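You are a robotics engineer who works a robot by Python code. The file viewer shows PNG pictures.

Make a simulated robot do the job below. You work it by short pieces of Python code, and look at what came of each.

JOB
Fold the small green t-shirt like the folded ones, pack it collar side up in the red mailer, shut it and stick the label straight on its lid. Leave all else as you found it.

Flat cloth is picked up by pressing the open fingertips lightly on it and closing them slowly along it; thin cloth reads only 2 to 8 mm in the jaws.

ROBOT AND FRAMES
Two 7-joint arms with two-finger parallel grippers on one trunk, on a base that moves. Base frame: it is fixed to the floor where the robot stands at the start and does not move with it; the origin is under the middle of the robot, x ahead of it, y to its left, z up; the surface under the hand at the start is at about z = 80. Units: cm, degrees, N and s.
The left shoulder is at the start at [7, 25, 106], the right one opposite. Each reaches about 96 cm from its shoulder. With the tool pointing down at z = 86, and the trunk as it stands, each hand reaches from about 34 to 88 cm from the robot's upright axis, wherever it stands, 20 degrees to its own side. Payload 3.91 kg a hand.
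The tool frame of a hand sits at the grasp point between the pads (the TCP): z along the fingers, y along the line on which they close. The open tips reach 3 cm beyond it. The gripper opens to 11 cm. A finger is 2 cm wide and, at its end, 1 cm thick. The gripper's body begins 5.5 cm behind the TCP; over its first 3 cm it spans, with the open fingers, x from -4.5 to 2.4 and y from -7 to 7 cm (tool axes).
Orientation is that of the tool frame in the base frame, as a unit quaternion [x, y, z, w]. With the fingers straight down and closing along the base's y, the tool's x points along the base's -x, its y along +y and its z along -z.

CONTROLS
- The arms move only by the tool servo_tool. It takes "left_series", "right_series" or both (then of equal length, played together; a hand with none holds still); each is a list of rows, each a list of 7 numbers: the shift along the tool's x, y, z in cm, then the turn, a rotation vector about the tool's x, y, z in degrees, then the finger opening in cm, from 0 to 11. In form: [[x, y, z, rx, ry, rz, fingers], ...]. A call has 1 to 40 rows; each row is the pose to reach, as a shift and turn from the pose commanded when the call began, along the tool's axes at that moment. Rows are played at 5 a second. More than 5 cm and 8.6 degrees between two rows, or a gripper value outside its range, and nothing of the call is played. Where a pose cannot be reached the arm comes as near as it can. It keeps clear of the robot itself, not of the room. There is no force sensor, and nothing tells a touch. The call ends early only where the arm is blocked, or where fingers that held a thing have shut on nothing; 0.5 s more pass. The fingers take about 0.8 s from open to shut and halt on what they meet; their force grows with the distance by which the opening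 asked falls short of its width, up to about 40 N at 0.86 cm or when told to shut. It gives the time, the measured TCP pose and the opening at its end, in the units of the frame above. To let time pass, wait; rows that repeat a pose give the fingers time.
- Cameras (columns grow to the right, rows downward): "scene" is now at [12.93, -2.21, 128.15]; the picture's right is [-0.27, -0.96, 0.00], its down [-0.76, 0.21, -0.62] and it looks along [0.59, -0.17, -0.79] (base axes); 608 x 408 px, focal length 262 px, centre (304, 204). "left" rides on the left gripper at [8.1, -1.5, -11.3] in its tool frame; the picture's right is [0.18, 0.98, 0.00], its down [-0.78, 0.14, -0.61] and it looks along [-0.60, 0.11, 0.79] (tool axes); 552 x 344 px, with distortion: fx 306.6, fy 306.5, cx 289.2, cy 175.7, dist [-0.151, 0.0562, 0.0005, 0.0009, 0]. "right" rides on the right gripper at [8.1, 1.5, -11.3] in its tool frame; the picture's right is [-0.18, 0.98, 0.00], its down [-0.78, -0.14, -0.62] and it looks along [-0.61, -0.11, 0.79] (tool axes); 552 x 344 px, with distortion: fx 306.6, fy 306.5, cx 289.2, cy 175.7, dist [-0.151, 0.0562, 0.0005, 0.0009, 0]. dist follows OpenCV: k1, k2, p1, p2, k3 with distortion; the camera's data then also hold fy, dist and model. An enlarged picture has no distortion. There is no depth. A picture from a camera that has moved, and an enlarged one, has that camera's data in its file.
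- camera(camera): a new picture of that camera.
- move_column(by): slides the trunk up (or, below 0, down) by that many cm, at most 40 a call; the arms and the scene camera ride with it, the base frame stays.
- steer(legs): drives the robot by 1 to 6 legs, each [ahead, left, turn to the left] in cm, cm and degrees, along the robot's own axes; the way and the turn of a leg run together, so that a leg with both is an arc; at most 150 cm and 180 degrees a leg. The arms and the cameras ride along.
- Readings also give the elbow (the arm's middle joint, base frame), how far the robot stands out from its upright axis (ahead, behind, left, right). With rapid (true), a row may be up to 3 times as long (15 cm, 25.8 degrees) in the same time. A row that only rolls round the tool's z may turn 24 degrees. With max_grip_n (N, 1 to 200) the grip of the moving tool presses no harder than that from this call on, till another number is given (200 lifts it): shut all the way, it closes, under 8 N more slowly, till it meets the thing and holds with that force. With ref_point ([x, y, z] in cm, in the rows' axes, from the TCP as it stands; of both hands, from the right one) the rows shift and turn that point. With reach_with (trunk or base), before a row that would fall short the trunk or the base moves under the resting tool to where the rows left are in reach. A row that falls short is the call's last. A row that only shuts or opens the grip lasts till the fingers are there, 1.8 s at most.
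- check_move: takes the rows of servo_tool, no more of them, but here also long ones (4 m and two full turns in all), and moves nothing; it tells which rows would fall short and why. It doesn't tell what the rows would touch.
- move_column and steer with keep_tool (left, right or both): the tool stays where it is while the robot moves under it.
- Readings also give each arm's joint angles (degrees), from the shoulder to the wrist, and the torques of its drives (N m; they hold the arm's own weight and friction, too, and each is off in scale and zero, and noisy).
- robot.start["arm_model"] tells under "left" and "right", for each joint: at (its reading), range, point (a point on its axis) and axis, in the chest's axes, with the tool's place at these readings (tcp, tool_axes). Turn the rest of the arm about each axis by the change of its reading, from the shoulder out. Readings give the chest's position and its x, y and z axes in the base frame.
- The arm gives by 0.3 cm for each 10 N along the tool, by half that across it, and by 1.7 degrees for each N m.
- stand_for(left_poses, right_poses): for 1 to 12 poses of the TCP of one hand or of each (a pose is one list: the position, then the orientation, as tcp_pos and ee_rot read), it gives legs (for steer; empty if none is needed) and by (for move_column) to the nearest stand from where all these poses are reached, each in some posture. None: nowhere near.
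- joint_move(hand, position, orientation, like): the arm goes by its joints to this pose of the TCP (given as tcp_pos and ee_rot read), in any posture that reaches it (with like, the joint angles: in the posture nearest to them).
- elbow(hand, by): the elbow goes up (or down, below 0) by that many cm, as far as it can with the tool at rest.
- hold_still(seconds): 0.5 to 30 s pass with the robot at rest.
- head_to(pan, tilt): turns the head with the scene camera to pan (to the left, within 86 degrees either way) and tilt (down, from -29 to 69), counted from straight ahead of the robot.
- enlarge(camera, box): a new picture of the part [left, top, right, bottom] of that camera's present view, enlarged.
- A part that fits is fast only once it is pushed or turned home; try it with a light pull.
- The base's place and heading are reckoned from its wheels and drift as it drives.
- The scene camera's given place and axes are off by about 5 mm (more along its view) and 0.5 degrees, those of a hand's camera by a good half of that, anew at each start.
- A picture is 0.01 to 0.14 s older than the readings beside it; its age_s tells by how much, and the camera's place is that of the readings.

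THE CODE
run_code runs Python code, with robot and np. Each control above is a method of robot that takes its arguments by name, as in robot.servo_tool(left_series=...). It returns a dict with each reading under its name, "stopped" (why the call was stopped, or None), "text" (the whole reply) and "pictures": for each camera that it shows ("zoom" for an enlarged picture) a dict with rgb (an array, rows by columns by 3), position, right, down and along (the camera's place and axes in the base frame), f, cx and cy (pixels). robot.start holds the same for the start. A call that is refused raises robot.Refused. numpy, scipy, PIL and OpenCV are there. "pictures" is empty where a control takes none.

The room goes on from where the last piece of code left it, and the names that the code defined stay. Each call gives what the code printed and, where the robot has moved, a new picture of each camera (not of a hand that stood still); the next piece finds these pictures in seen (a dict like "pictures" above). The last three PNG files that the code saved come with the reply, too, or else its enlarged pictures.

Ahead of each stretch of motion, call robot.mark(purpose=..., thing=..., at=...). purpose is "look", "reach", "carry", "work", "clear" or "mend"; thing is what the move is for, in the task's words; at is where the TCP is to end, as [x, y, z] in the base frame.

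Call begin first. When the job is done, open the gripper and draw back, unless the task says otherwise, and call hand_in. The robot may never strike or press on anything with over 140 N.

Request:
begin()

```text
The code runs in /workdir/runs/start0.
time: 0.0
left_tcp_pos: [60.69, 10.62, 111.74]
left_ee_rot: [-0.004, 1.0, -0.002, 0.003]
left_opening: 10.99
left_joint angles: [120.2, 25.7, -97.7, 82.9, -63.9, 98.5, -122.2]
left_joint torques: [22.41, -1.26, 7.56, -3.42, -0.01, -0.06, -0.2]
left_elbow: [39.0, 40.5, 124.38]
right_tcp_pos: [42.54, -33.62, 102.15]
right_ee_rot: [0.0, 1.0, -0.001, -0.001]
right_opening: 10.99
right_joint angles: [131.5, 69.9, -110.6, 124.8, -68.3, 97.6, -126.2]
right_joint torques: [17.25, -12.93, 8.17, -3.65, -0.08, -0.11, 0.09]
right_elbow: [19.11, -61.89, 115.81]
trunk travel left (down, up): [-49.5, 44.5]
robot x, y, heading: [-0.26, 0.1, 0.1]
stands out: [66.0, 29.0, 48.0, 70.0]
chest position: [0.37, -0.09, 106.0]
chest axes: [[1.0, 0.0, -0.0035], [0.0, 1.0, 0.001], [0.0035, -0.001, 1.0]]
head pan, tilt: [-15.6, 51.6]
at 0 s; pictures: scene, right, left
```

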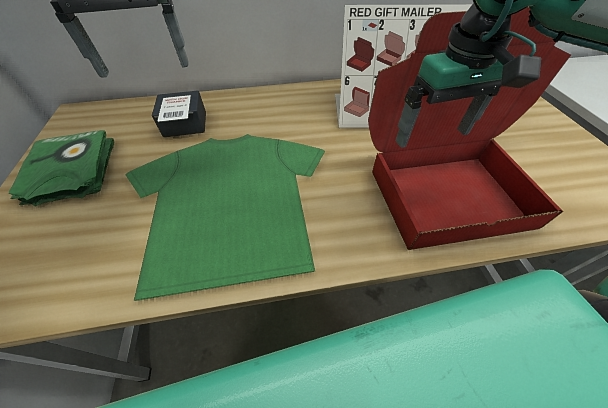

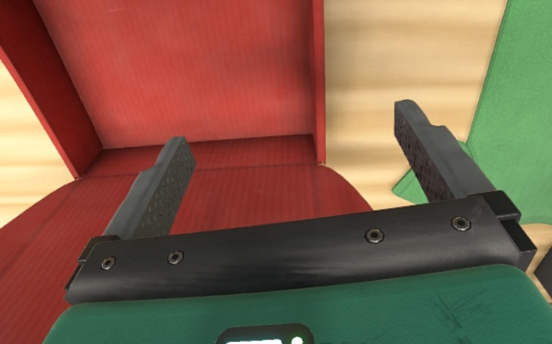

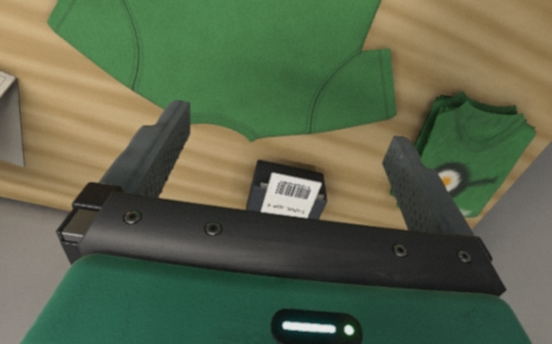

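```python
import pickle
from PIL import Image
print(robot.start.keys())
for k,v in robot.start['pictures'].items():
    print(k,{a:b for a,b in v.items() if a!='rgb'})
print(robot.start['arm_model'])
def save(p,name,scale=1):
    im=Image.fromarray(p['rgb'] if isinstance(p,dict) else p)
    if scale!=1: im=im.resize((int(im.width*scale),int(im.height*scale)),Image.LANCZOS)
    im.save(name)
Z={}
for n,b in dict(card=[330,0,480,135],stack=[0,115,130,215],label=[135,80,225,145]).items():
    r=robot.enlarge(camera='scene',box=b); Z[n]=r['pictures']['zoom']; save(Z[n],n+'.png')
    print(n,Z[n]['rgb'].shape)
```

```text
dict_keys(['stopped', 'text', 'time', 'left_tcp_pos', 'left_ee_rot', 'left_opening', 'left_joint angles', 'left_joint torques', 'left_elbow', 'right_tcp_pos', 'right_ee_rot', 'right_opening', 'right_joint angles', 'right_joint torques', 'right_elbow', 'trunk travel left (down, up)', 'robot x, y, heading', 'stands out', 'chest position', 'chest axes', 'head pan, tilt', 'pictures', 'arm_model'])
scene {'position': array([ 12.93,  -2.21, 128.15]), 'right': array([-0.2686, -0.9632,  0.    ]), 'down': array([-0.7576,  0.2113, -0.6176]), 'along': array([ 0.5949, -0.1659, -0.7865]), 'f': 261.8, 'cx': 304.0, 'cy': 204.0, 'age_s': 0.031}
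right {'position': array([ 34.5 , -32.13, 113.47]), 'right': array([ 0.1768,  0.9842, -0.0033]), 'down': array([ 0.7772, -0.1376,  0.6142]), 'along': array([ 0.604 , -0.1111, -0.7892]), 'f': 306.6, 'cx': 289.2, 'cy': 175.7, 'fy': 306.5, 'dist': array([-0.151 ,  0.0562,  0.0005,  0.0009,  0.    ]), 'model': 'radial', 'age_s': 0.034}
left {'position': array([ 52.59,   9.22, 123.02]), 'right': array([-0.1864,  0.9825, -0.006 ]), 'down': array([0.7714, 0.1502, 0.6183]), 'along': array([ 0.6084,  0.1106, -0.7859]), 'f': 306.6, 'cx': 289.2, 'cy': 175.7, 'fy': 306.5, 'dist': array([-0.151 ,  0.0562,  0.0005,  0.0009,  0.    ]), 'model': 'radial', 'age_s': 0.033}
{'left': {'at': [120.21, 25.67, -97.71, 82.87, -63.94, 98.45, -122.2], 'range': [[-66.0, 170.0], [-23.0, 147.0], [-147.0, 147.0], [2.0, 144.0], [-164.0, 164.0], [-115.0, 115.0], [-172.0, 172.0]], 'point': [[6.63, 17.55, 0.04], [6.63, 25.1, 0.03], [15.96, 30.31, 5.5], [38.6, 40.67, 18.47], [46.32, 31.9, 21.22], [59.69, 10.96, 25.2], [59.75, 10.92, 19.7]], 'axis': [[0.0, -1.0, 0.001], [-0.5061, 0.0009, 0.8625], [-0.7773, -0.4337, -0.4557], [0.4514, 0.1201, -0.8842], [-0.5313, 0.8323, -0.1582], [0.8423, 0.5389, 0.0063], [-0.0114, 0.0061, 0.9999]], 'slides': [False, False, False, False, False, False, False], 'tcp': [59.91, 10.84, 6.2], 'tool_axes': [[-0.9999, -0.0072, -0.0114], [-0.0071, 1.0, -0.0062], [0.0114, -0.0061, -0.9999]]}, 'right': {'at': [131.52, 69.86, -110.62, 124.82, -68.28, 97.65, -126.15], 'range': [[-66.0, 170.0], [-23.0, 147.0], [-147.0, 147.0], [2.0, 144.0], [-164.0, 164.0], [-115.0, 115.0], [-172.0, 172.0]], 'point': [[6.63, -17.33, 0.07], [6.63, -24.89, 0.08], [9.71, -36.16, 2.84], [18.69, -61.79, 9.93], [27.04, -53.49, 12.24], [41.74, -33.34, 15.58], [41.76, -33.36, 10.08]], 'axis': [[0.0, -1.0, 0.001],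 [0.6655, -0.0007, -0.7464], [0.257, -0.9386, 0.2301], [-0.3761, 0.1222, 0.9185], [0.5841, 0.8008, 0.1326], [-0.8074, 0.5899, -0.0061], [0.0046, -0.004, -1.0]], 'slides': [False, False, False, False, False, False, False], 'tcp': [41.83, -33.41, -3.42], 'tool_axes': [[-1.0, 0.0, -0.0046], [0.0, 1.0, -0.004], [0.0046, -0.004, -1.0]]}}
card (408, 608, 3)
stack (408, 608, 3)
label (408, 608, 3)
at 0 s; pictures: card.png, stack.png, label.png
```

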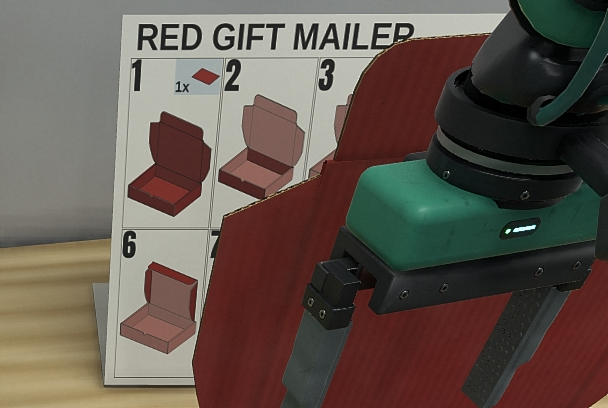

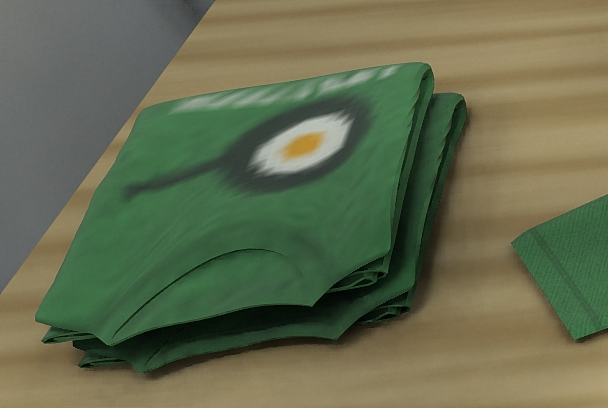

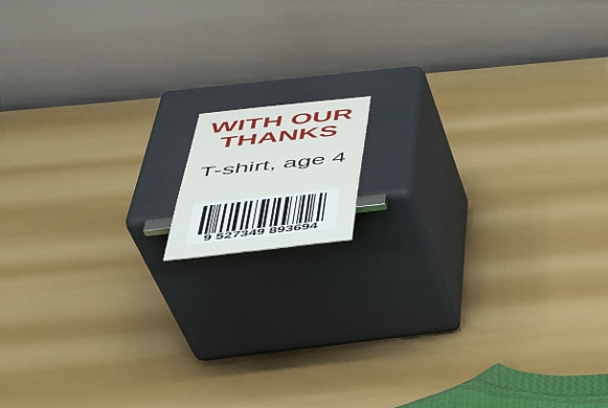

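```python
for n,b in dict(box=[360,120,580,265],shirt=[100,120,370,310],lid=[360,0,600,170]).items():
    r=robot.enlarge(camera='scene',box=b); Z[n]=r['pictures']['zoom']; save(Z[n],n+'.png',1.6)
    print(n,{a:b for a,b in Z[n].items() if a!='rgb'})
```

```text
box {'position': array([ 12.93,  -2.21, 128.15]), 'right': array([-0.2686, -0.9632,  0.    ]), 'down': array([-0.7576,  0.2113, -0.6176]), 'along': array([ 0.5949, -0.1659, -0.7865]), 'f': 723.5, 'cx': -154.8, 'cy': 235.8, 'age_s': 0.031}
shirt {'position': array([ 12.93,  -2.21, 128.15]), 'right': array([-0.2686, -0.9632,  0.    ]), 'down': array([-0.7576,  0.2113, -0.6176]), 'along': array([ 0.5949, -0.1659, -0.7865]), 'f': 562.2, 'cx': 452.2, 'cy': 180.4, 'age_s': 0.031}
lid {'position': array([ 12.93,  -2.21, 128.15]), 'right': array([-0.2686, -0.9632,  0.    ]), 'down': array([-0.7576,  0.2113, -0.6176]), 'along': array([ 0.5949, -0.1659, -0.7865]), 'f': 628.3, 'cx': -118.4, 'cy': 489.6, 'age_s': 0.031}
at 0 s; pictures: box.png, shirt.png, lid.png
```

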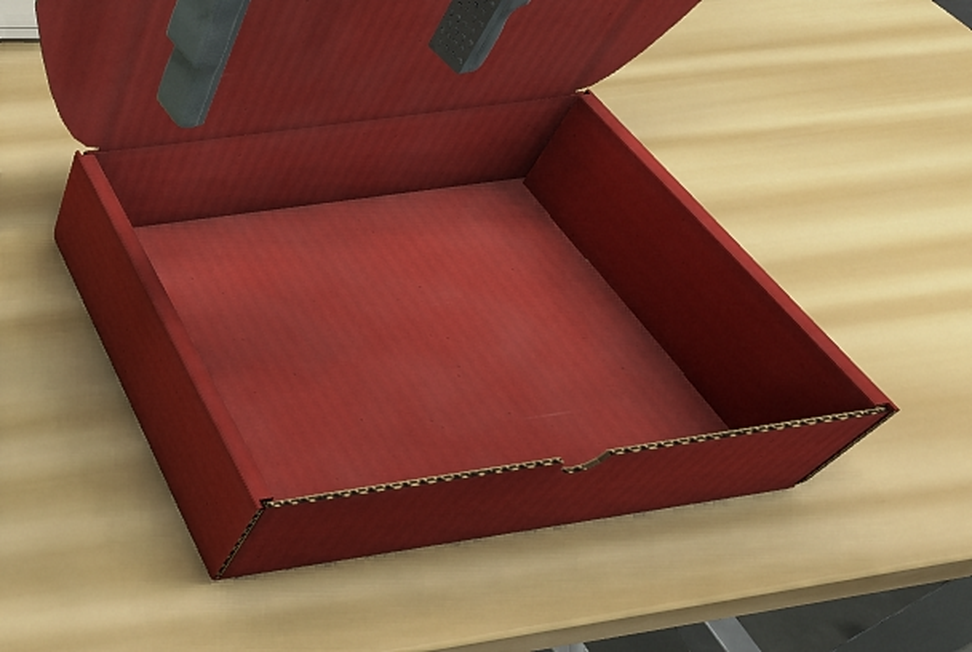

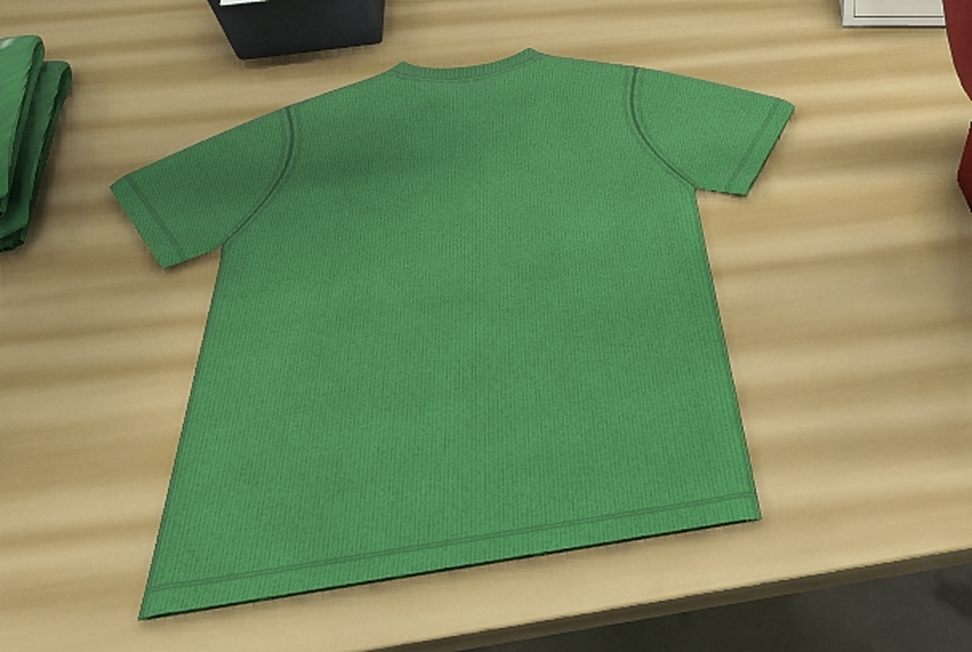

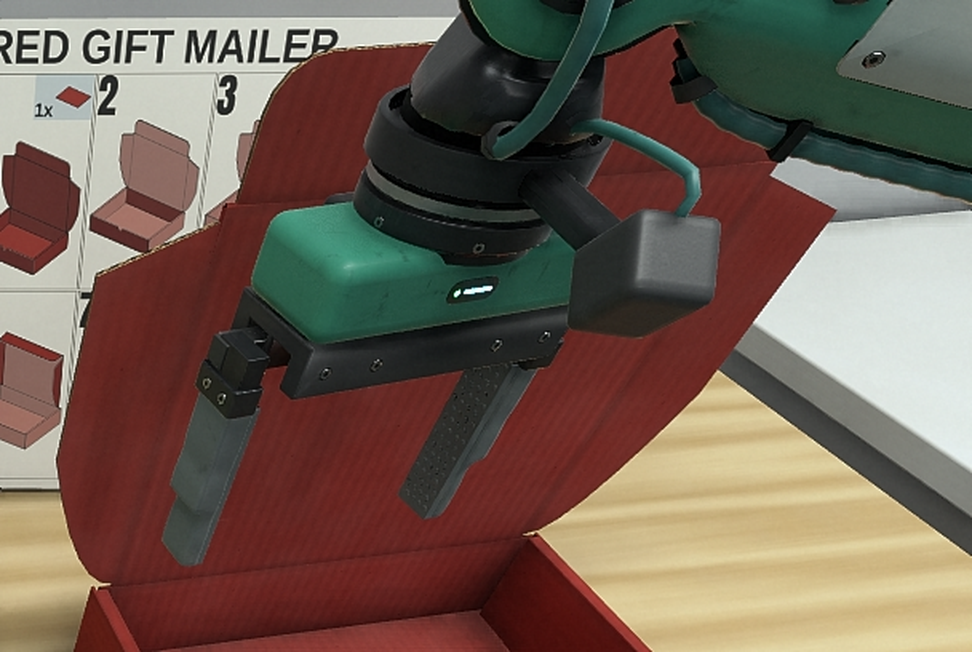

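```python
import cv2
from scipy.spatial.transform import Rotation as R
np.set_printoptions(precision=2,suppress=True,linewidth=160)
def ray(p,u,v):
    if 'dist' in p and p['dist'] is not None and np.any(p['dist']):
        K=np.array([[p['f'],0,p['cx']],[0,p.get('fy',p['f']),p['cy']],[0,0,1]])
        x,y=cv2.undistortPointsIter(np.array([[[u,v]]],float),K,np.array(p['dist'],float),None,None,(3,100,1e-9))[0,0]
    else:
        x=(u-p['cx'])/p['f']; y=(v-p['cy'])/p.get('fy',p['f'])
    d=np.array(p['along'])+x*np.array(p['right'])+y*np.array(p['down'])
    return np.array(p['position'],float),d/np.linalg.norm(d)
def bp(p,u,v,z=80,s=1):
    o,d=ray(p,u/s,v/s); return o+d*(z-o[2])/d[2]
def proj(p,P):
    P=np.atleast_2d(np.array(P,float))-p['position']
    x=P@p['right']/(P@p['along']); y=P@p['down']/(P@p['along'])
    if 'dist' in p and p['dist'] is not None:
        k1,k2,p1,p2,k3=p['dist']; r2=x*x+y*y; c=1+k1*r2+k2*r2*r2+k3*r2**3
        x,y=x*c+2*p1*x*y+p2*(r2+2*x*x), y*c+p1*(r2+2*y*y)+2*p2*x*y
    return np.stack([p['cx']+p['f']*x,p['cy']+p.get('fy',p['f'])*y],1)
def tri(*obs):
    A=np.zeros((3,3));b=np.zeros(3);rs=[]
    for (p,u,v) in obs:
        o,d=ray(p,u,v);M=np.eye(3)-np.outer(d,d);A+=M;b+=M@o;rs.append((o,M))
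    X=np.linalg.solve(A,b); return X,[round(float(np.linalg.norm(M@(X-o))),2) for o,M in rs]
def ortho(p,x0,x1,y0,y1,z=80,ppc=12,grid=5,name=None):
    # top view: up=+x, left=+y
    H=int((x1-x0)*ppc);W=int((y1-y0)*ppc)
    xs=x1-(np.arange(H)+.5)/ppc; ys=y1-(np.arange(W)+.5)/ppc
    X,Y=np.meshgrid(xs,ys,indexing='ij')
    P=np.stack([X.ravel(),Y.ravel(),np.full(X.size,z)],1)
    uv=proj(p,P).reshape(H,W,2).astype(np.float32)
    im=cv2.remap(p['rgb'],uv[...,0]-0.5,uv[...,1]-0.5,cv2.INTER_CUBIC)
    if grid:
        ov=im.copy()
        for x in np.arange(np.ceil(x0/grid)*grid,x1,grid):
            r=int((x1-x)*ppc);cv2.line(ov,(0,r),(W,r),(255,255,255),1)
        for y in np.arange(np.ceil(y0/grid)*grid,y1,grid):
            c=int((y1-y)*ppc);cv2.line(ov,(c,0),(c,H),(255,255,255),1)
        im=cv2.addWeighted(im,.7,ov,.3,0)
        for x in np.arange(np.ceil(x0/grid)*grid,x1,grid):
            r=int((x1-x)*ppc);cv2.putText(im,'%g'%x,(2,r-2),0,.4,(255,255,0),1)
        for y in np.arange(np.ceil(y0/grid)*grid,y1,grid):
            c=int((y1-y)*ppc);cv2.putText(im,'%g'%y,(c+2,12),0,.4,(255,255,0),1)
    if name: Image.fromarray(im).save(name)
    return im
S0=robot.start['pictures']
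ortho(S0['scene'],20,95,-65,60,ppc=9,name='o.png')
r=robot.enlarge(camera='left',box=[0,0,552,344]);Z['l0']=r['pictures']['zoom'];save(Z['l0'],'l0.png',1.8)
r=robot.enlarge(camera='right',box=[0,0,552,344]);Z['r0']=r['pictures']['zoom'];save(Z['r0'],'r0.png',1.8)
```

```text
at 0 s; pictures: o.png, l0.png, r0.png
```

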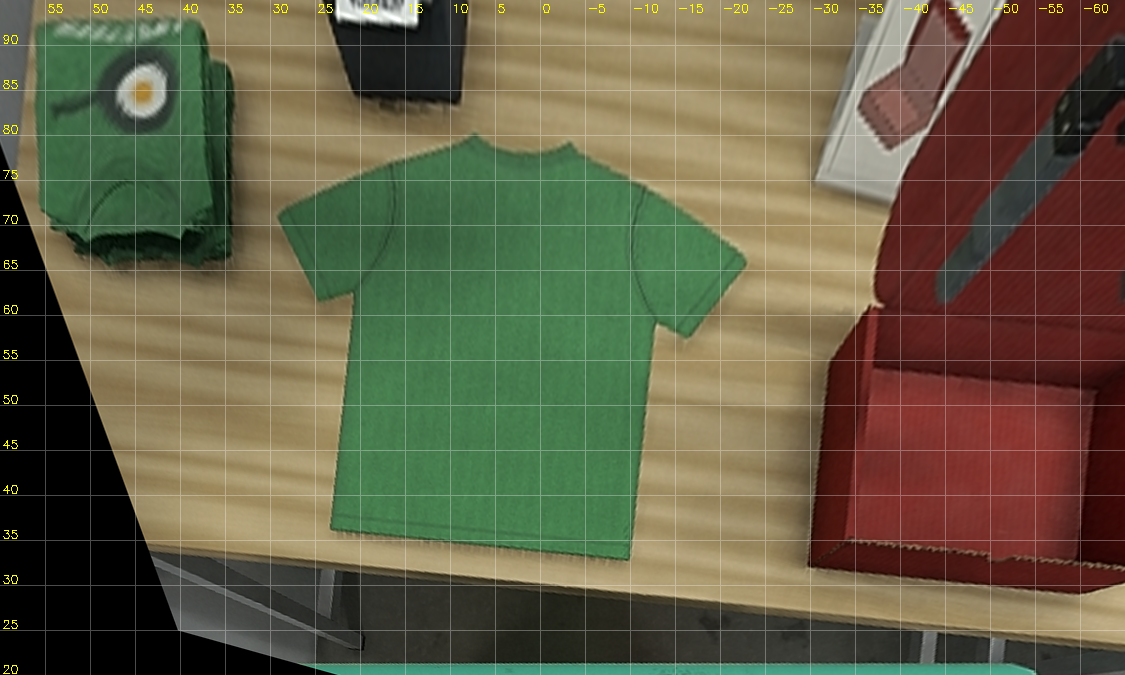

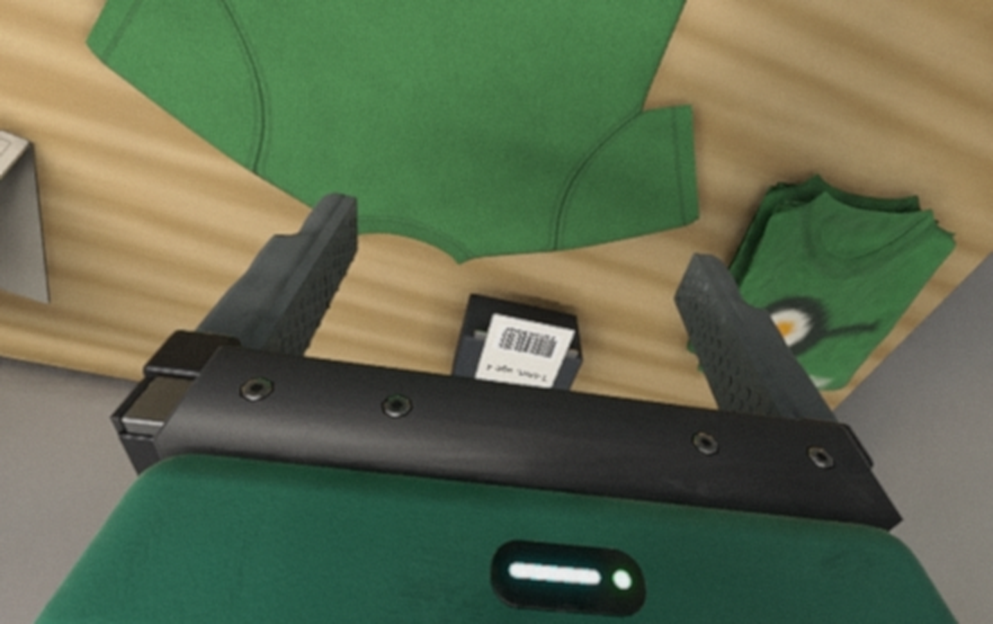

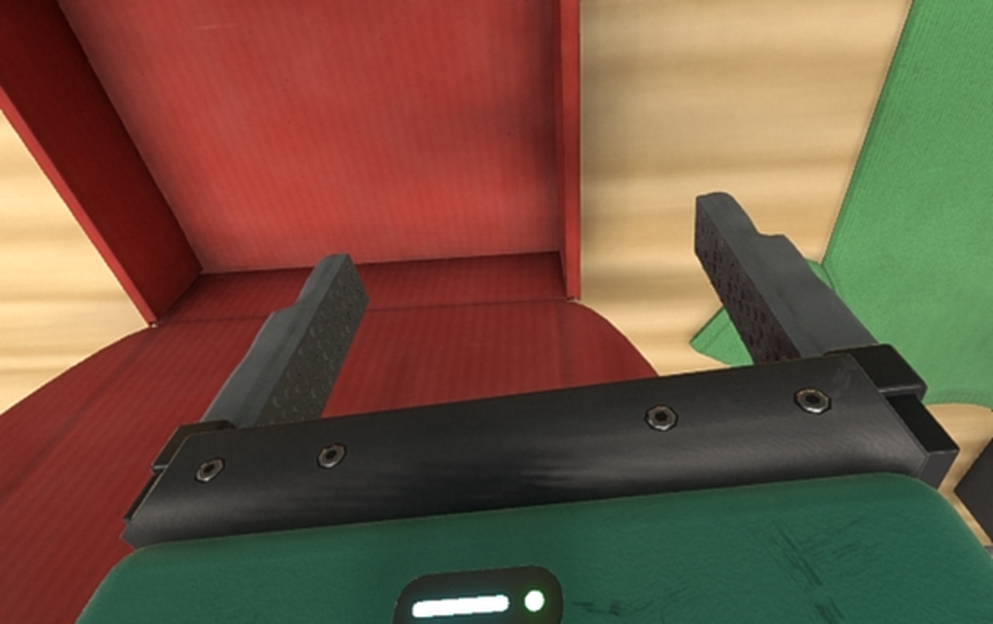

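```python
sh=Z['shirt'];l0=Z['l0'];r0=Z['r0'];bx=Z['box']
def o(p,u,v,s): return (p,u/s,v/s)
print('Lsleeve top',tri(o(sh,110,188,1.6),o(l0,698,218,1.8)))
print('Lsleeve bot',tri(o(sh,165,268,1.6),o(l0,692,105,1.8)))
print('L armpit',tri(o(sh,222,247,1.6),o(l0,641,111,1.8)))
print('L neck',tri(o(sh,402,62,1.6),o(l0,460,263,1.8)))
print('R sleeve top',tri(o(sh,795,105,1.6),o(l0,86,42,1.8),o(r0,691,345,1.8)))
print('R armpit',tri(o(sh,695,189,1.6),o(r0,822,264,1.8)))
for n,(u,v) in dict(hemL=(139,619),hemR=(761,518),slLt=(110,188),slLb=(165,268),apL=(222,247),shL=(288,106),nL=(402,62),nR=(530,48),shR=(638,67),slRt=(795,105),slRb=(746,196),apR=(695,189)).items():
    print(n,bp(sh,u,v,80.2,1.6))
print('box back top L',tri(o(bx,78,153,1.6),o(r0,579,299,1.8)))
print('box back top R',tri(o(bx,588,90,1.6),o(r0,152,326,1.8)))
print('box back floor R',tri(o(bx,524,179,1.6),o(r0,202,272,1.8)))
for n,(u,v) in dict(FLb=(215,578),FRb=(797,486),BLb=(55,238)).items(): print(n,bp(bx,u,v,80,1.6))
r=robot.enlarge(camera='left',box=[380,70,552,240]);Z['l1']=r['pictures']['zoom'];save(Z['l1'],'l1.png',1.8)
r=robot.enlarge(camera='left',box=[230,140,350,230]);Z['l2']=r['pictures']['zoom'];save(Z['l2'],'l2.png',1.5)
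r=robot.enlarge(camera='scene',box=[0,150,115,215]);Z['s2']=r['pictures']['zoom'];save(Z['s2'],'s2.png',1.8)
```

```text
Lsleeve top (array([70.64, 29.2 , 80.19]), [0.14, 0.14])
Lsleeve bot (array([61.18, 24.5 , 80.33]), [0.23, 0.23])
L armpit (array([62.47, 20.82, 80.  ]), [0.07, 0.07])
L neck (array([80.09,  7.56, 80.  ]), [0.24, 0.24])
R sleeve top (array([ 65.5 , -22.66,  80.31]), [0.22, 0.13, 0.14])
R armpit (array([ 58.67, -12.79,  80.31]), [0.04, 0.04])
hemL [36.17 23.23 80.2 ]
hemR [32.77 -9.94 80.2 ]
slLt [70.6  29.03 80.2 ]
slLb [61.3  24.32 80.2 ]
apL [62.26 20.65 80.2 ]
shL [76.67 16.47 80.2 ]
nL [79.95  7.3  80.2 ]
nR [78.95 -3.38 80.2 ]
shR [ 73.94 -11.76  80.2 ]
slRt [ 65.8  -22.94  80.2 ]
slRb [ 57.12 -16.25  80.2 ]
apR [ 58.83 -12.81  80.2 ]
box back top L (array([ 54.07, -31.82,  86.8 ]), [0.12, 0.12])
box back top R (array([ 50.11, -59.69,  88.24]), [0.11, 0.11])
box back floor R (array([ 50.02, -59.52,  81.91]), [0.04, 0.04])
FLb [ 32.12 -29.92  80.  ]
FRb [ 28.97 -60.1   80.  ]
BLb [ 54.56 -32.17  80.  ]
at 0 s; pictures: l1.png, l2.png, s2.png
```

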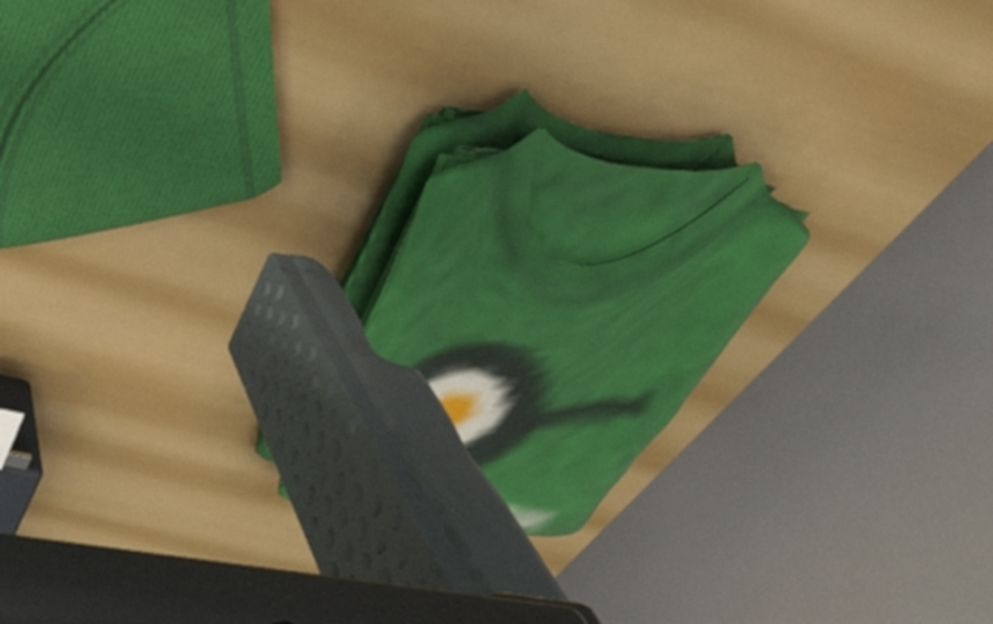

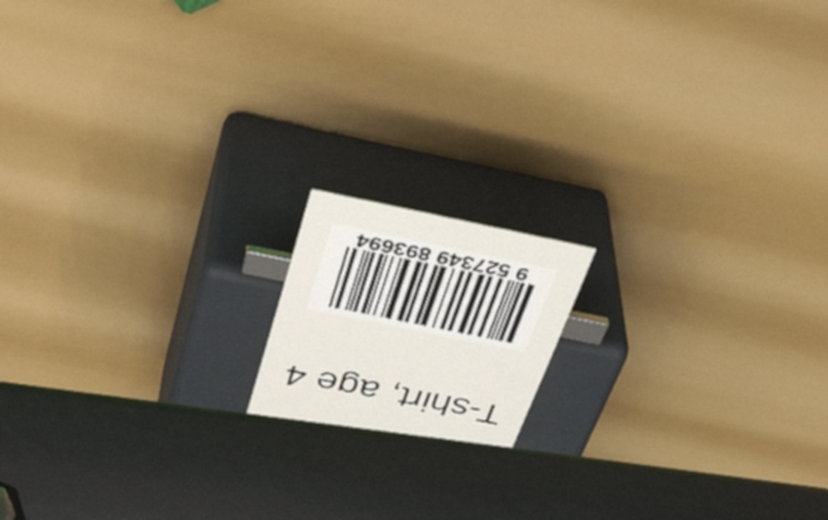

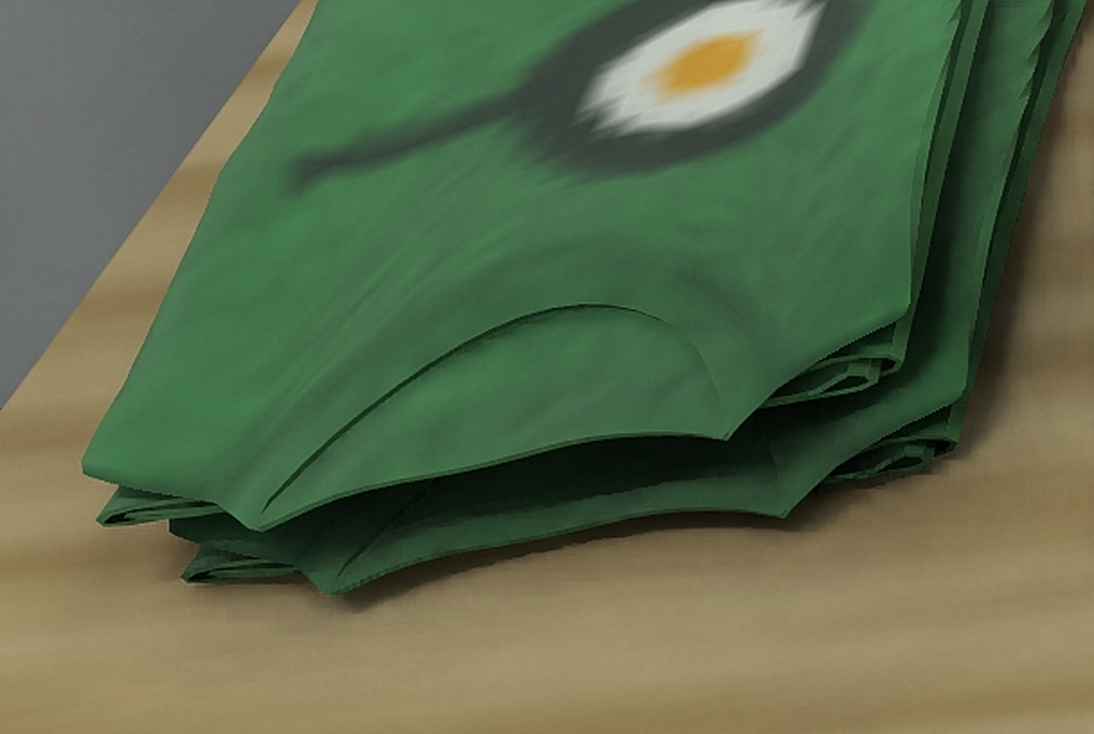

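```python
s2=Z['s2'];l1=Z['l1'];st=Z['stack'];l2=Z['l2'];lb=Z['label']
print('top neckR',tri(o(s2,727,438,1.8),o(l1,541,128,1.8)))
print('top neckL',tri(o(s2,260,530,1.8),o(l1,757,164,1.8)))
print('top cornerL',tri(o(s2,84,468,1.8),o(l1,808,236,1.8)))
print('top cornerR',tri(o(s2,908,312,1.8),o(l1,432,180,1.8)))
print('bot neckR',tri(o(s2,785,516,1.8),o(l1,526,90,1.8)))
print('bot neckL',tri(o(s2,335,594,1.8),o(l1,730,135,1.8)))
print('far L',tri(o(st,142,108,1),o(l1,580,533,1.8)))
for z in (83,84,85): print(z,bp(st,430,64,z),bp(st,142,108,z),bp(st,36,320,z),bp(st,390,252,z))
print('label FL',tri(o(lb,163,261,1),o(l2,597,248,1.5)))
print('label FR',tri(o(lb,353,239,1),o(l2,311,188,1.5)))
print('bar L',tri(o(lb,144,230,1),o(l2,608,318,1.5)))
print('bar R',tri(o(lb,386,204,1),o(l2,246,248,1.5)))
print('disp bot L',tri(o(lb,200,360,1),o(l2,603,190,1.5)))
print('disp bot R',tri(o(lb,459,329,1),o(l2,230,113,1.5)))
ortho(Z['stack'],58,92,28,58,z=84,ppc=25,name='o.png',grid=2)
r=robot.enlarge(camera='scene',box=[340,0,440,70]);save(r['pictures']['zoom'],'c1.png',1.6)
r=robot.enlarge(camera='scene',box=[330,65,420,130]);save(r['pictures']['zoom'],'c2.png',1.6)
```

```text
top neckR (array([65.12, 37.57, 82.97]), [0.14, 0.14])
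top neckL (array([64.83, 47.31, 83.05]), [0.15, 0.15])
top cornerL (array([67.18, 51.09, 83.82]), [0.13, 0.13])
top cornerR (array([67.96, 33.91, 83.47]), [0.22, 0.22])
bot neckR (array([64.34, 37.43, 80.88]), [0.18, 0.18])
bot neckL (array([64.47, 47.16, 81.  ]), [0.18, 0.18])
far L (array([85.13, 51.15, 84.48]), [0.3, 0.3])
83 [87.31 35.   83.  ] [87.26 52.48 83.  ] [67.97 51.83 83.  ] [68.41 33.98 83.  ]
84 [85.67 34.18 84.  ] [85.62 51.27 84.  ] [66.75 50.64 84.  ] [67.18 33.18 84.  ]
85 [84.02 33.35 85.  ] [83.97 50.06 85.  ] [65.53 49.44 85.  ] [65.95 32.38 85.  ]
label FL (array([80.69, 19.14, 87.34]), [0.22, 0.22])
label FR (array([80.28, 11.46, 87.24]), [0.22, 0.22])
bar L (array([82.79, 19.94, 87.63]), [0.25, 0.25])
bar R (array([82.64, 10.07, 87.2 ]), [0.22, 0.22])
disp bot L (array([84.16, 20.79, 80.03]), [0.25, 0.25])
disp bot R (array([83.8 ,  9.12, 79.64]), [0.23, 0.23])
at 0 s; pictures: o.png, c1.png, c2.png
```

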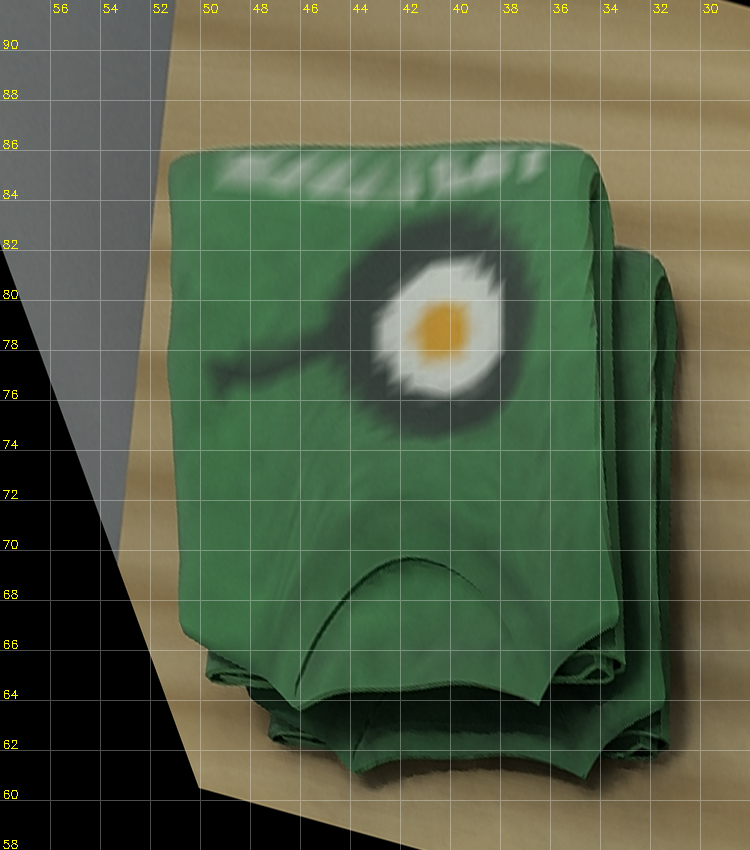

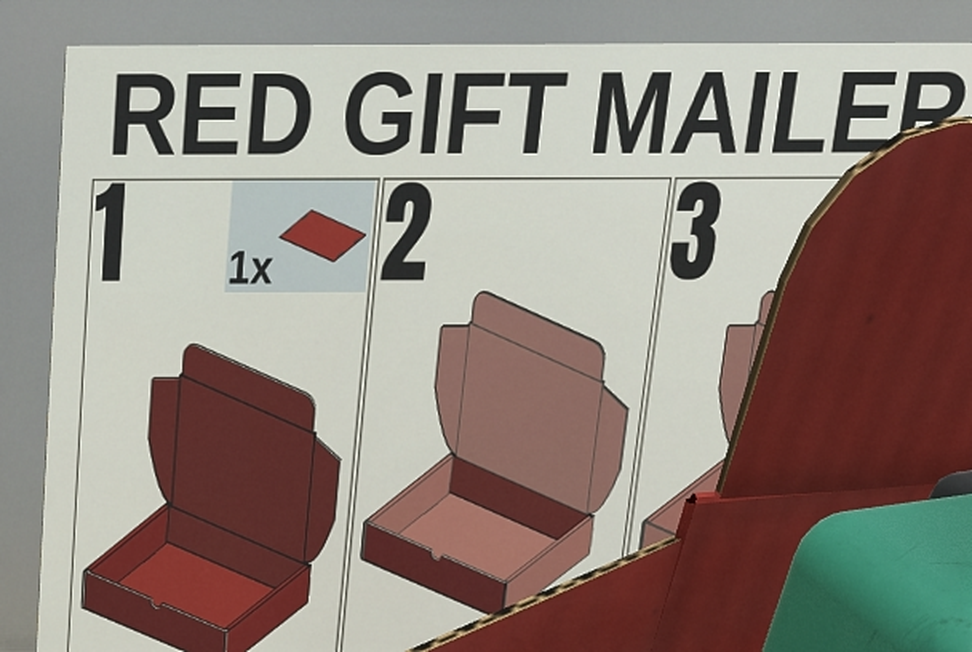

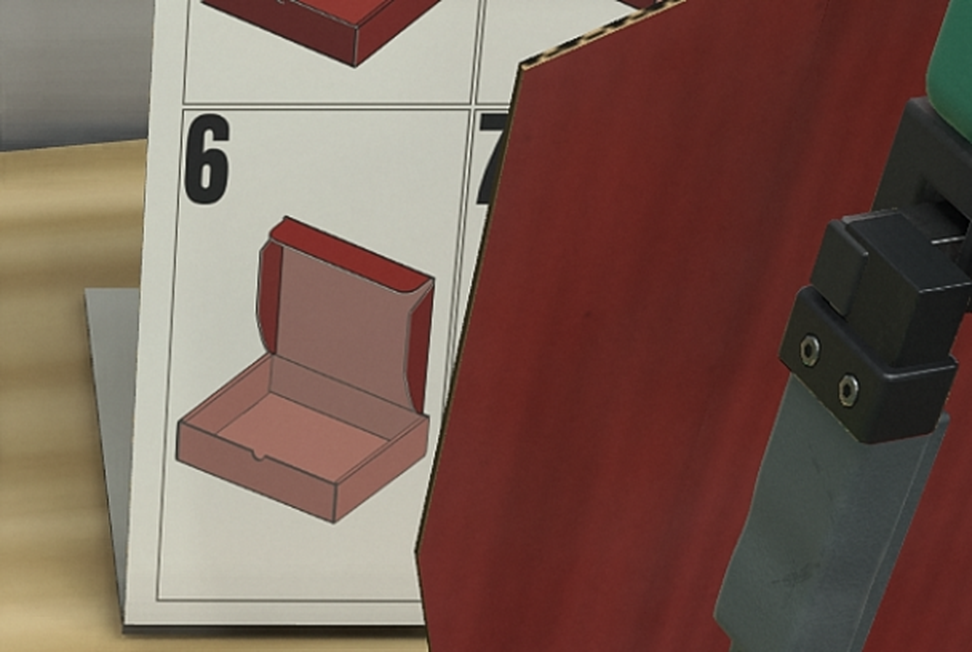

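```python
from scipy.optimize import least_squares
ld=Z['lid']
def boxframe(x,y,a):
    a=np.radians(a); ex=np.array([np.cos(a),np.sin(a),0]); ey=np.array([-np.sin(a),np.cos(a),0]); return np.array([x,y,80.]),ex,ey
def model(p):
    x,y,a,W,D,H,th,L,Wl=p
    O,ex,ey=boxframe(x,y,a); ez=np.array([0,0,1.]); t=np.radians(th)
    dl=-ex*np.cos(t)+ez*np.sin(t)
    P=lambda d,w,h:O+ex*d+ey*w+ez*h
    return dict(FLb=P(0,W/2,0),FRb=P(0,-W/2,0),BLb=P(D,W/2,0),FLt=P(0,W/2,H),FRt=P(0,-W/2,H),BLt=P(D,W/2,H),BRt=P(D,-W/2,H),LL=P(D,Wl/2,H)+dl*L,LR=P(D,-Wl/2,H)+dl*L)
obs=[('FLb',bx,213,578,1.6),('FRb',bx,799,486,1.6),('BLb',bx,55,238,1.6),('FLt',bx,258,502,1.6),('FRt',bx,899,409,1.6),('BLt',bx,77,153,1.6),('BRt',bx,590,90,1.6),('LL',ld,222,205,1.6),('LR',ld,775,163,1.6),('BLt',r0,580,299,1.8),('BRt',r0,150,326,1.8)]
def res(p):
    m=model(p); return np.concatenate([proj(c,m[n])[0]-np.array([u,v])/s for n,c,u,v,s in obs])
f=least_squares(res,[30.5,-45,-6,30,22.5,6.5,105,22,28]);print(f.x,f.fun);BP=f.x
m=model(BP);print(m)
O,ex,ey=boxframe(*BP[:3]);ez=np.array([0,0,1.]);t=np.radians(BP[6]);dl=-ex*np.cos(t)+ez*np.sin(t);n=np.cross(dl,ey);Hc=O+ex*BP[4]+ez*BP[5]
def onplane(p,u,v,s,P0,n):
    o_,d=ray(p,u/s,v/s);return o_+d*((P0-o_)@n)/(d@n)
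for nm,(u,v) in dict(wLtop=(96,274),wLmid=(57,455),wLlow=(78,556),wLroot=(106,583),wLtoproot=(218,224),wRtop=(836,211),wRmid=(700,395),tuckL=(240,195),tuckL2=(262,115),tuckLtop=(330,50),tuckRtop=(660,30)).items():
    X=onplane(ld,u,v,1.6,Hc,n);print(nm,X,'lid coords',(X-Hc)@dl,(X-Hc)@ey)
```

```text
[ 30.56 -44.93  -5.83  30.51  22.6    6.4   90.79  22.14  28.26] [-0.64  0.61 -1.67 -0.51 -1.31  0.01  0.84  2.55 -1.05 -0.83  0.05  0.45  0.3   1.88  0.02  0.27 -0.02 -0.29 -1.86  2.69 -3.66  1.97]
{'FLb': array([ 32.11, -29.76,  80.  ]), 'FRb': array([ 29.02, -60.11,  80.  ]), 'BLb': array([ 54.59, -32.05,  80.  ]), 'FLt': array([ 32.11, -29.76,  86.4 ]), 'FRt': array([ 29.02, -60.11,  86.4 ]), 'BLt': array([ 54.59, -32.05,  86.4 ]), 'BRt': array([ 51.5, -62.4,  86.4]), 'LL': array([ 54.78, -33.2 , 108.53]), 'LR': array([ 51.91, -61.31, 108.53])}
wLtop [ 55.29 -27.86 105.92] lid coords 19.524841364125113 19.49618761823219
wLmid [ 55.16 -27.83  96.35] lid coords 9.948605637716947 19.513984802975898
wLlow [ 54.79 -30.52  89.18] lid coords 2.7834739993798125 16.79685933818988
wLroot [ 54.52 -32.83  86.78] lid coords 0.38388588284456987 14.470733390346096
wLtoproot [ 54.77 -33.27 107.74] lid coords 21.34053477778409 14.059028722902337
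wRtop [ 51.31 -66.93 105.97] lid coords 19.569683191780726 -19.77877226697851
wRmid [ 51.17 -66.91  95.91] lid coords 9.517119186589412 -19.772966326119572
tuckL [ 54.71 -33.93 108.92] lid coords 22.52405403524958 13.401987995001816
tuckL2 [ 54.77 -33.82 112.07] lid coords 25.673298959066212 13.51147707480498
tuckLtop [ 54.58 -35.97 114.28] lid coords 27.883846450661842 11.353285296572759
tuckRtop [ 53.05 -51.01 114.27] lid coords 27.877889154452255 -3.757769135519677
at 0 s; pictures: none, as the robot has not moved
```

```python
from scipy.interpolate import PchipInterpolator
last=robot.start
cmd={h:(np.array(last[h+'_tcp_pos'],float),R.from_quat(last[h+'_ee_rot']),11.0) for h in('left','right')}
def rows_for(h,poses):
    p0,r0_,_=cmd[h]
    return [[*map(float,r0_.inv().apply(np.array(p)-p0)),*map(float,(r0_.inv()*r).as_rotvec(degrees=True)),float(np.clip(g,0,11))] for p,r,g in poses]
def steps(h,poses):
    P=[cmd[h]]+list(poses)
    return max(np.linalg.norm(b[0]-a[0]) for a,b in zip(P,P[1:])),max(np.degrees((a[1].inv()*b[1]).magnitude()) for a,b in zip(P,P[1:]))
def traj(h,keys,start=None):
    # keys: (n_rows,pos,rot,opening); smooth through the keys
    s=start or cmd[h]
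    T=np.cumsum([0]+[k[0] for k in keys])
    P=np.array([s[0]]+[k[1] for k in keys],float);G=[s[2]]+[k[3] for k in keys]
    Q=[s[1].as_quat()]
    for k in keys:
        q=k[2].as_quat(); Q.append(q if q@Q[-1]>=0 else -q)
    Y=np.c_[P,np.array(Q)]
    from scipy.interpolate import CubicHermiteSpline
    D=PchipInterpolator(T,Y).derivative()(T) if len(T)>2 else np.tile((Y[1]-Y[0])/T[1],(2,1))
    D[0]=0.5*(Y[1]-Y[0])/(T[1]-T[0]);D[-1]=0.3*(Y[-1]-Y[-2])/(T[-1]-T[-2])
    f=CubicHermiteSpline(T,Y,D);t=np.arange(1,T[-1]+1)
    return [(y[:3],R.from_quat(y[3:]/np.linalg.norm(y[3:])),g) for y,g in zip(f(t),np.interp(t,T,G))]
def report(r):
    for h in('left','right'):
        p=np.array(r[h+'_tcp_pos']);q=R.from_quat(r[h+'_ee_rot'])
        print(h,'pos',p,'err',p-cmd[h][0],'rot err %.1f'%np.degrees((q.inv()*cmd[h][1]).magnitude()),'open',r[h+'_opening'],'elbow',r[h+'_elbow'],'\n   q',r[h+'_joint angles'],'tau',r[h+'_joint torques'])
    print('t',r['time'],'stopped',r['stopped'],'chest',r['chest position'],r['robot x, y, heading'])
def play(left=None,right=None,quiet=False,**kw):
    global last
    ser={h:list(s) for h,s in(('left',left),('right',right)) if s}
    n=max(len(s) for s in ser.values())
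    for h in ser:
        ser[h]+=[ser[h][-1]]*(n-len(ser[h]))
        a,b=steps(h,ser[h]); assert a<=5 and b<=8.6,(h,a,b)
    for i in range(0,n,40):
        r=robot.servo_tool(**{h+'_series':rows_for(h,s[i:i+40]) for h,s in ser.items()},**kw);last=r
        for h,s in ser.items(): cmd[h]=s[i:i+40][-1]
        if r['stopped'] or 'short' in r['text']:
            print(r['text']);break
    if not quiet: report(r)
    return r
def chk(left=None,right=None):
    r=robot.check_move(**{h+'_series':rows_for(h,s) for h,s in(('left',left),('right',right)) if s});print(r['text'])
DOWN=R.from_quat([0,1,0,0])
def Rz(a): return R.from_euler('z',a,degrees=True)
def Rax(ax,a): return R.from_rotvec(np.array(ax,float)/np.linalg.norm(ax)*np.radians(a))
SO=np.array([34.47,6.645,0]);SA=-5.9;ev=Rz(SA).apply([1,0,0]);eu=Rz(SA).apply([0,1,0])
def SP(u,v,z): return SO+eu*u+ev*v+np.array([0,0,z])
def UV(P): return np.array([(P-SO)@eu,(P-SO)@ev])
for n,(u,v) in dict(hemL=(139,619),hemR=(761,518),slLt=(110,188),slLb=(165,268),apL=(222,247),shL=(288,106),nL=(402,62),nR=(530,48),shR=(638,67),slRt=(795,105),slRb=(746,196),apR=(695,189)).items():
    print(n,UV(bp(sh,u,v,80.2,1.6)))
R0=Rz(SA)*DOWN
def tl(a): return Rax(ev,a)*R0   # +a: the body leans to the right (-u)
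print(tl(30).apply([0,0,1]))
chk(left=[(SP(22.5,32,90),R0,4.5),(SP(22.5,32,83),R0,4.5),(SP(9,32,95),tl(20),0),(SP(-6,32,83),tl(40),0),(SP(-22.5,32,90),R0,4.5),(SP(-22.5,32,83),R0,4.5),(SP(-9,32,95),tl(-20),0),(SP(6,32,83),tl(-40),0)],
    right=[(SP(14,3,90),R0,4.5),(SP(14,3,83),R0,4.5),(SP(9,3,88),tl(20),0),(SP(2,3,83),tl(40),0),(SP(-14,3,90),R0,4.5),(SP(-14,3,83),R0,4.5),(SP(-9,3,88),tl(-20),0),(SP(-2,3,83),tl(-40),0)])
```

```text
hemL [16.67 -0.01]
hemR [-16.67   0.01]
slLt [25.98 33.64]
slLb [20.34 24.87]
apL [16.79 26.2 ]
shL [14.11 40.96]
nL [ 5.33 45.17]
nR [-5.4  45.27]
shR [-14.25  41.15]
slRt [-26.21  34.21]
slRb [-20.45  24.88]
apR [-16.85  26.23]
[ 0.05  0.5  -0.87]
every row is in reach
at 0 s; pictures: scene
```

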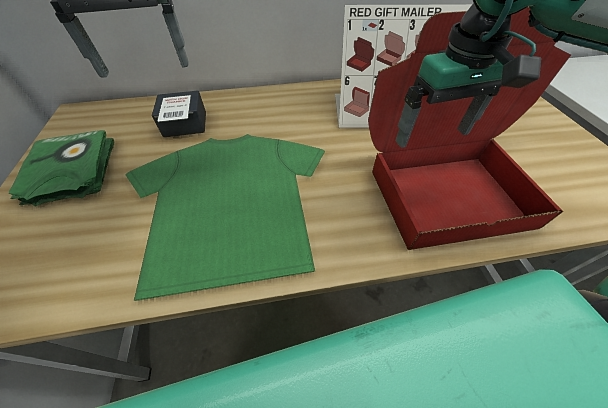

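```python
gL=SP(22.6,32.7,83.0);gR=SP(14.2,2.5,83.0)
robot.mark(purpose='reach',thing='small green t-shirt, left sleeve and hem corner',at=list(map(float,gL)))
up=np.array([0,0,1.])
L=traj('left',[(10,gL+up*11-eu*2.5-ev*1.5,R0,5),(7,gL+up*2,R0,3.6)])
Rr=traj('right',[(11,SP(5,3.5,93),R0,5),(6,gR+up*2,R0,3.2)])
print(steps('left',L),steps('right',Rr))
chk(L,Rr)
r=play(L,Rr)
```

```text
(np.float64(2.772101042504326), np.float64(0.8827116186326468)) (np.float64(5.1665033136132985), np.float64(0.7407027759920958))
every row is in reach
Traceback (most recent call last):
  File "code8", line 9, in <module>
    r=play(L,Rr)
  File "code7", line 36, in play
    a,b=steps(h,ser[h]); assert a<=5 and b<=8.6,(h,a,b)
                                ^^^^^^^^^^^^^^^
AssertionError: ('right', np.float64(5.1665033136132985), np.float64(0.7407027759920958))
at 0 s; pictures: scene
```

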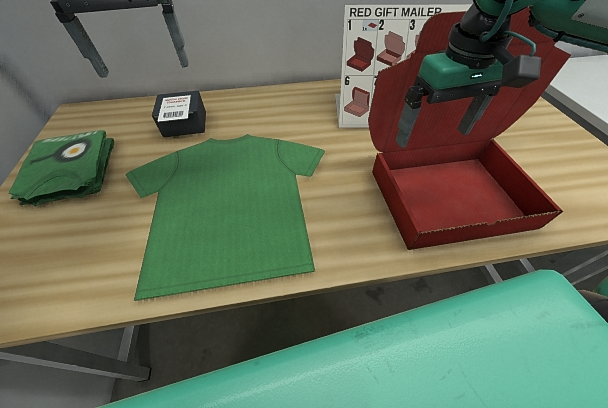

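```python
L=traj('left',[(13,gL+up*11-eu*2.5-ev*1.5,R0,5),(7,gL+up*2,R0,3.6)])
Rr=traj('right',[(14,SP(5,3.5,93),R0,5),(6,gR+up*2,R0,3.2)])
r=play(L,Rr)
```

```text
left pos [69.24 25.83 85.1 ] err [-0.08  0.07  0.1 ] rot err 0.4 open 3.51 elbow [39.71, 47.6, 110.7] 
   q [99.2, 37.2, -107.5, 79.1, -80.2, 79.8, -146.1] tau [23.51, -1.53, 7.31, -1.71, 0.11, 0.02, -0.13]
right pos [38.35 20.62 85.08] err [-0.07  0.11  0.08] rot err 0.1 open 3.16 elbow [42.81, -13.1, 119.39] 
   q [111.6, -14.7, -109.4, 95.1, -69.5, 64.7, -72.7] tau [27.02, 5.27, 8.87, -3.95, -0.07, -0.11, 0.03]
t 5.5 stopped None chest [0.44, 0.18, 105.94] [-0.26, 0.1, 0.1]
at 6 s; pictures: scene, right, left
```

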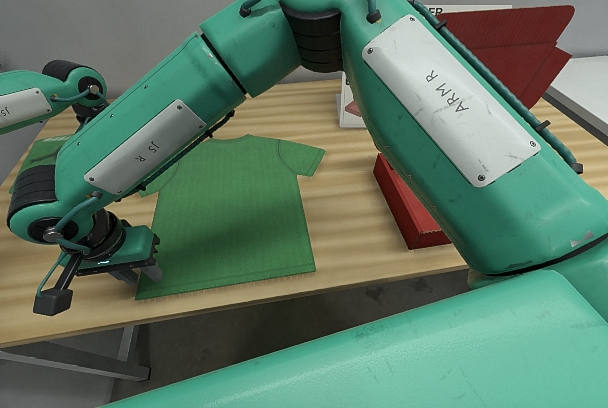

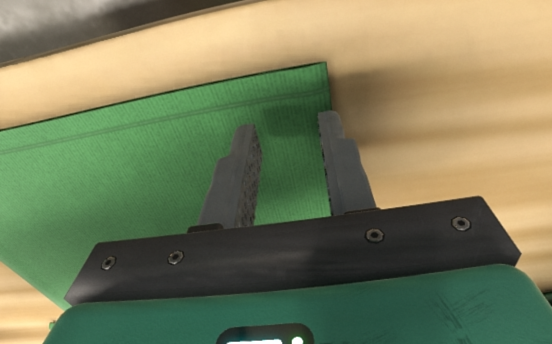

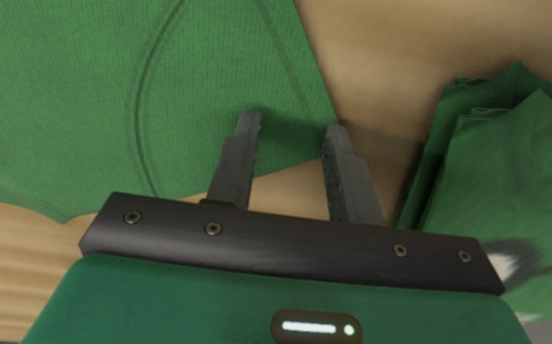

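```python
A1=dict(seen)
print('hem corner',UV(bp(A1['right'],327,62,80.25)),tri((A1['right'],327,62),o(sh,139,617,1.6)))
print('side edge',UV(bp(A1['right'],329,200,80.25)),'hem',UV(bp(A1['right'],2,130,80.25)))
print('cuff',UV(bp(A1['left'],294,0,80.25)),UV(bp(A1['left'],333,115,80.25)),'top',UV(bp(A1['left'],320,159,80.25)),'neck',UV(bp(A1['left'],62,223,80.25)))
print(tri((A1['left'],62,223),o(l0,460,263,1.8)))
def tips(h,p,name,g=None,z=3):
    P=np.array(last[h+'_tcp_pos']);q=R.from_quat(last[h+'_ee_rot']);g=last[h+'_opening'] if g is None else g
    s=3;im=cv2.resize(p['rgb'],None,fx=s,fy=s,interpolation=cv2.INTER_CUBIC)
    for sg in(1,-1):
        c=[P+q.apply([x,sg*y,z]) for x,y in((1,g/2),(1,g/2+1),(-1,g/2+1),(-1,g/2))]
        cv2.polylines(im,[(proj(p,c)*s).astype(np.int32)],True,(255,0,0),1)
        c=[np.r_[k[:2],80.25] for k in c]
        cv2.polylines(im,[(proj(p,c)*s).astype(np.int32)],True,(255,255,0),1)
    Image.fromarray(im[100:750,400:1300]).save(name)
tips('left',A1['left'],'a.png');tips('right',A1['right'],'b.png')
```

```text
hem corner [16.81 -0.39] (array([36.11, 23.35, 80.05]), [0.23, 0.23])
side edge [15.92  9.4 ] hem [-4.39 -0.35]
cuff [21.82 26.41] [25.21 32.05] top [25.19 35.22] neck [ 5.7  45.25]
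(array([79.81,  7.82, 80.39]), [0.07, 0.07])
at 6 s; pictures: a.png, b.png
```

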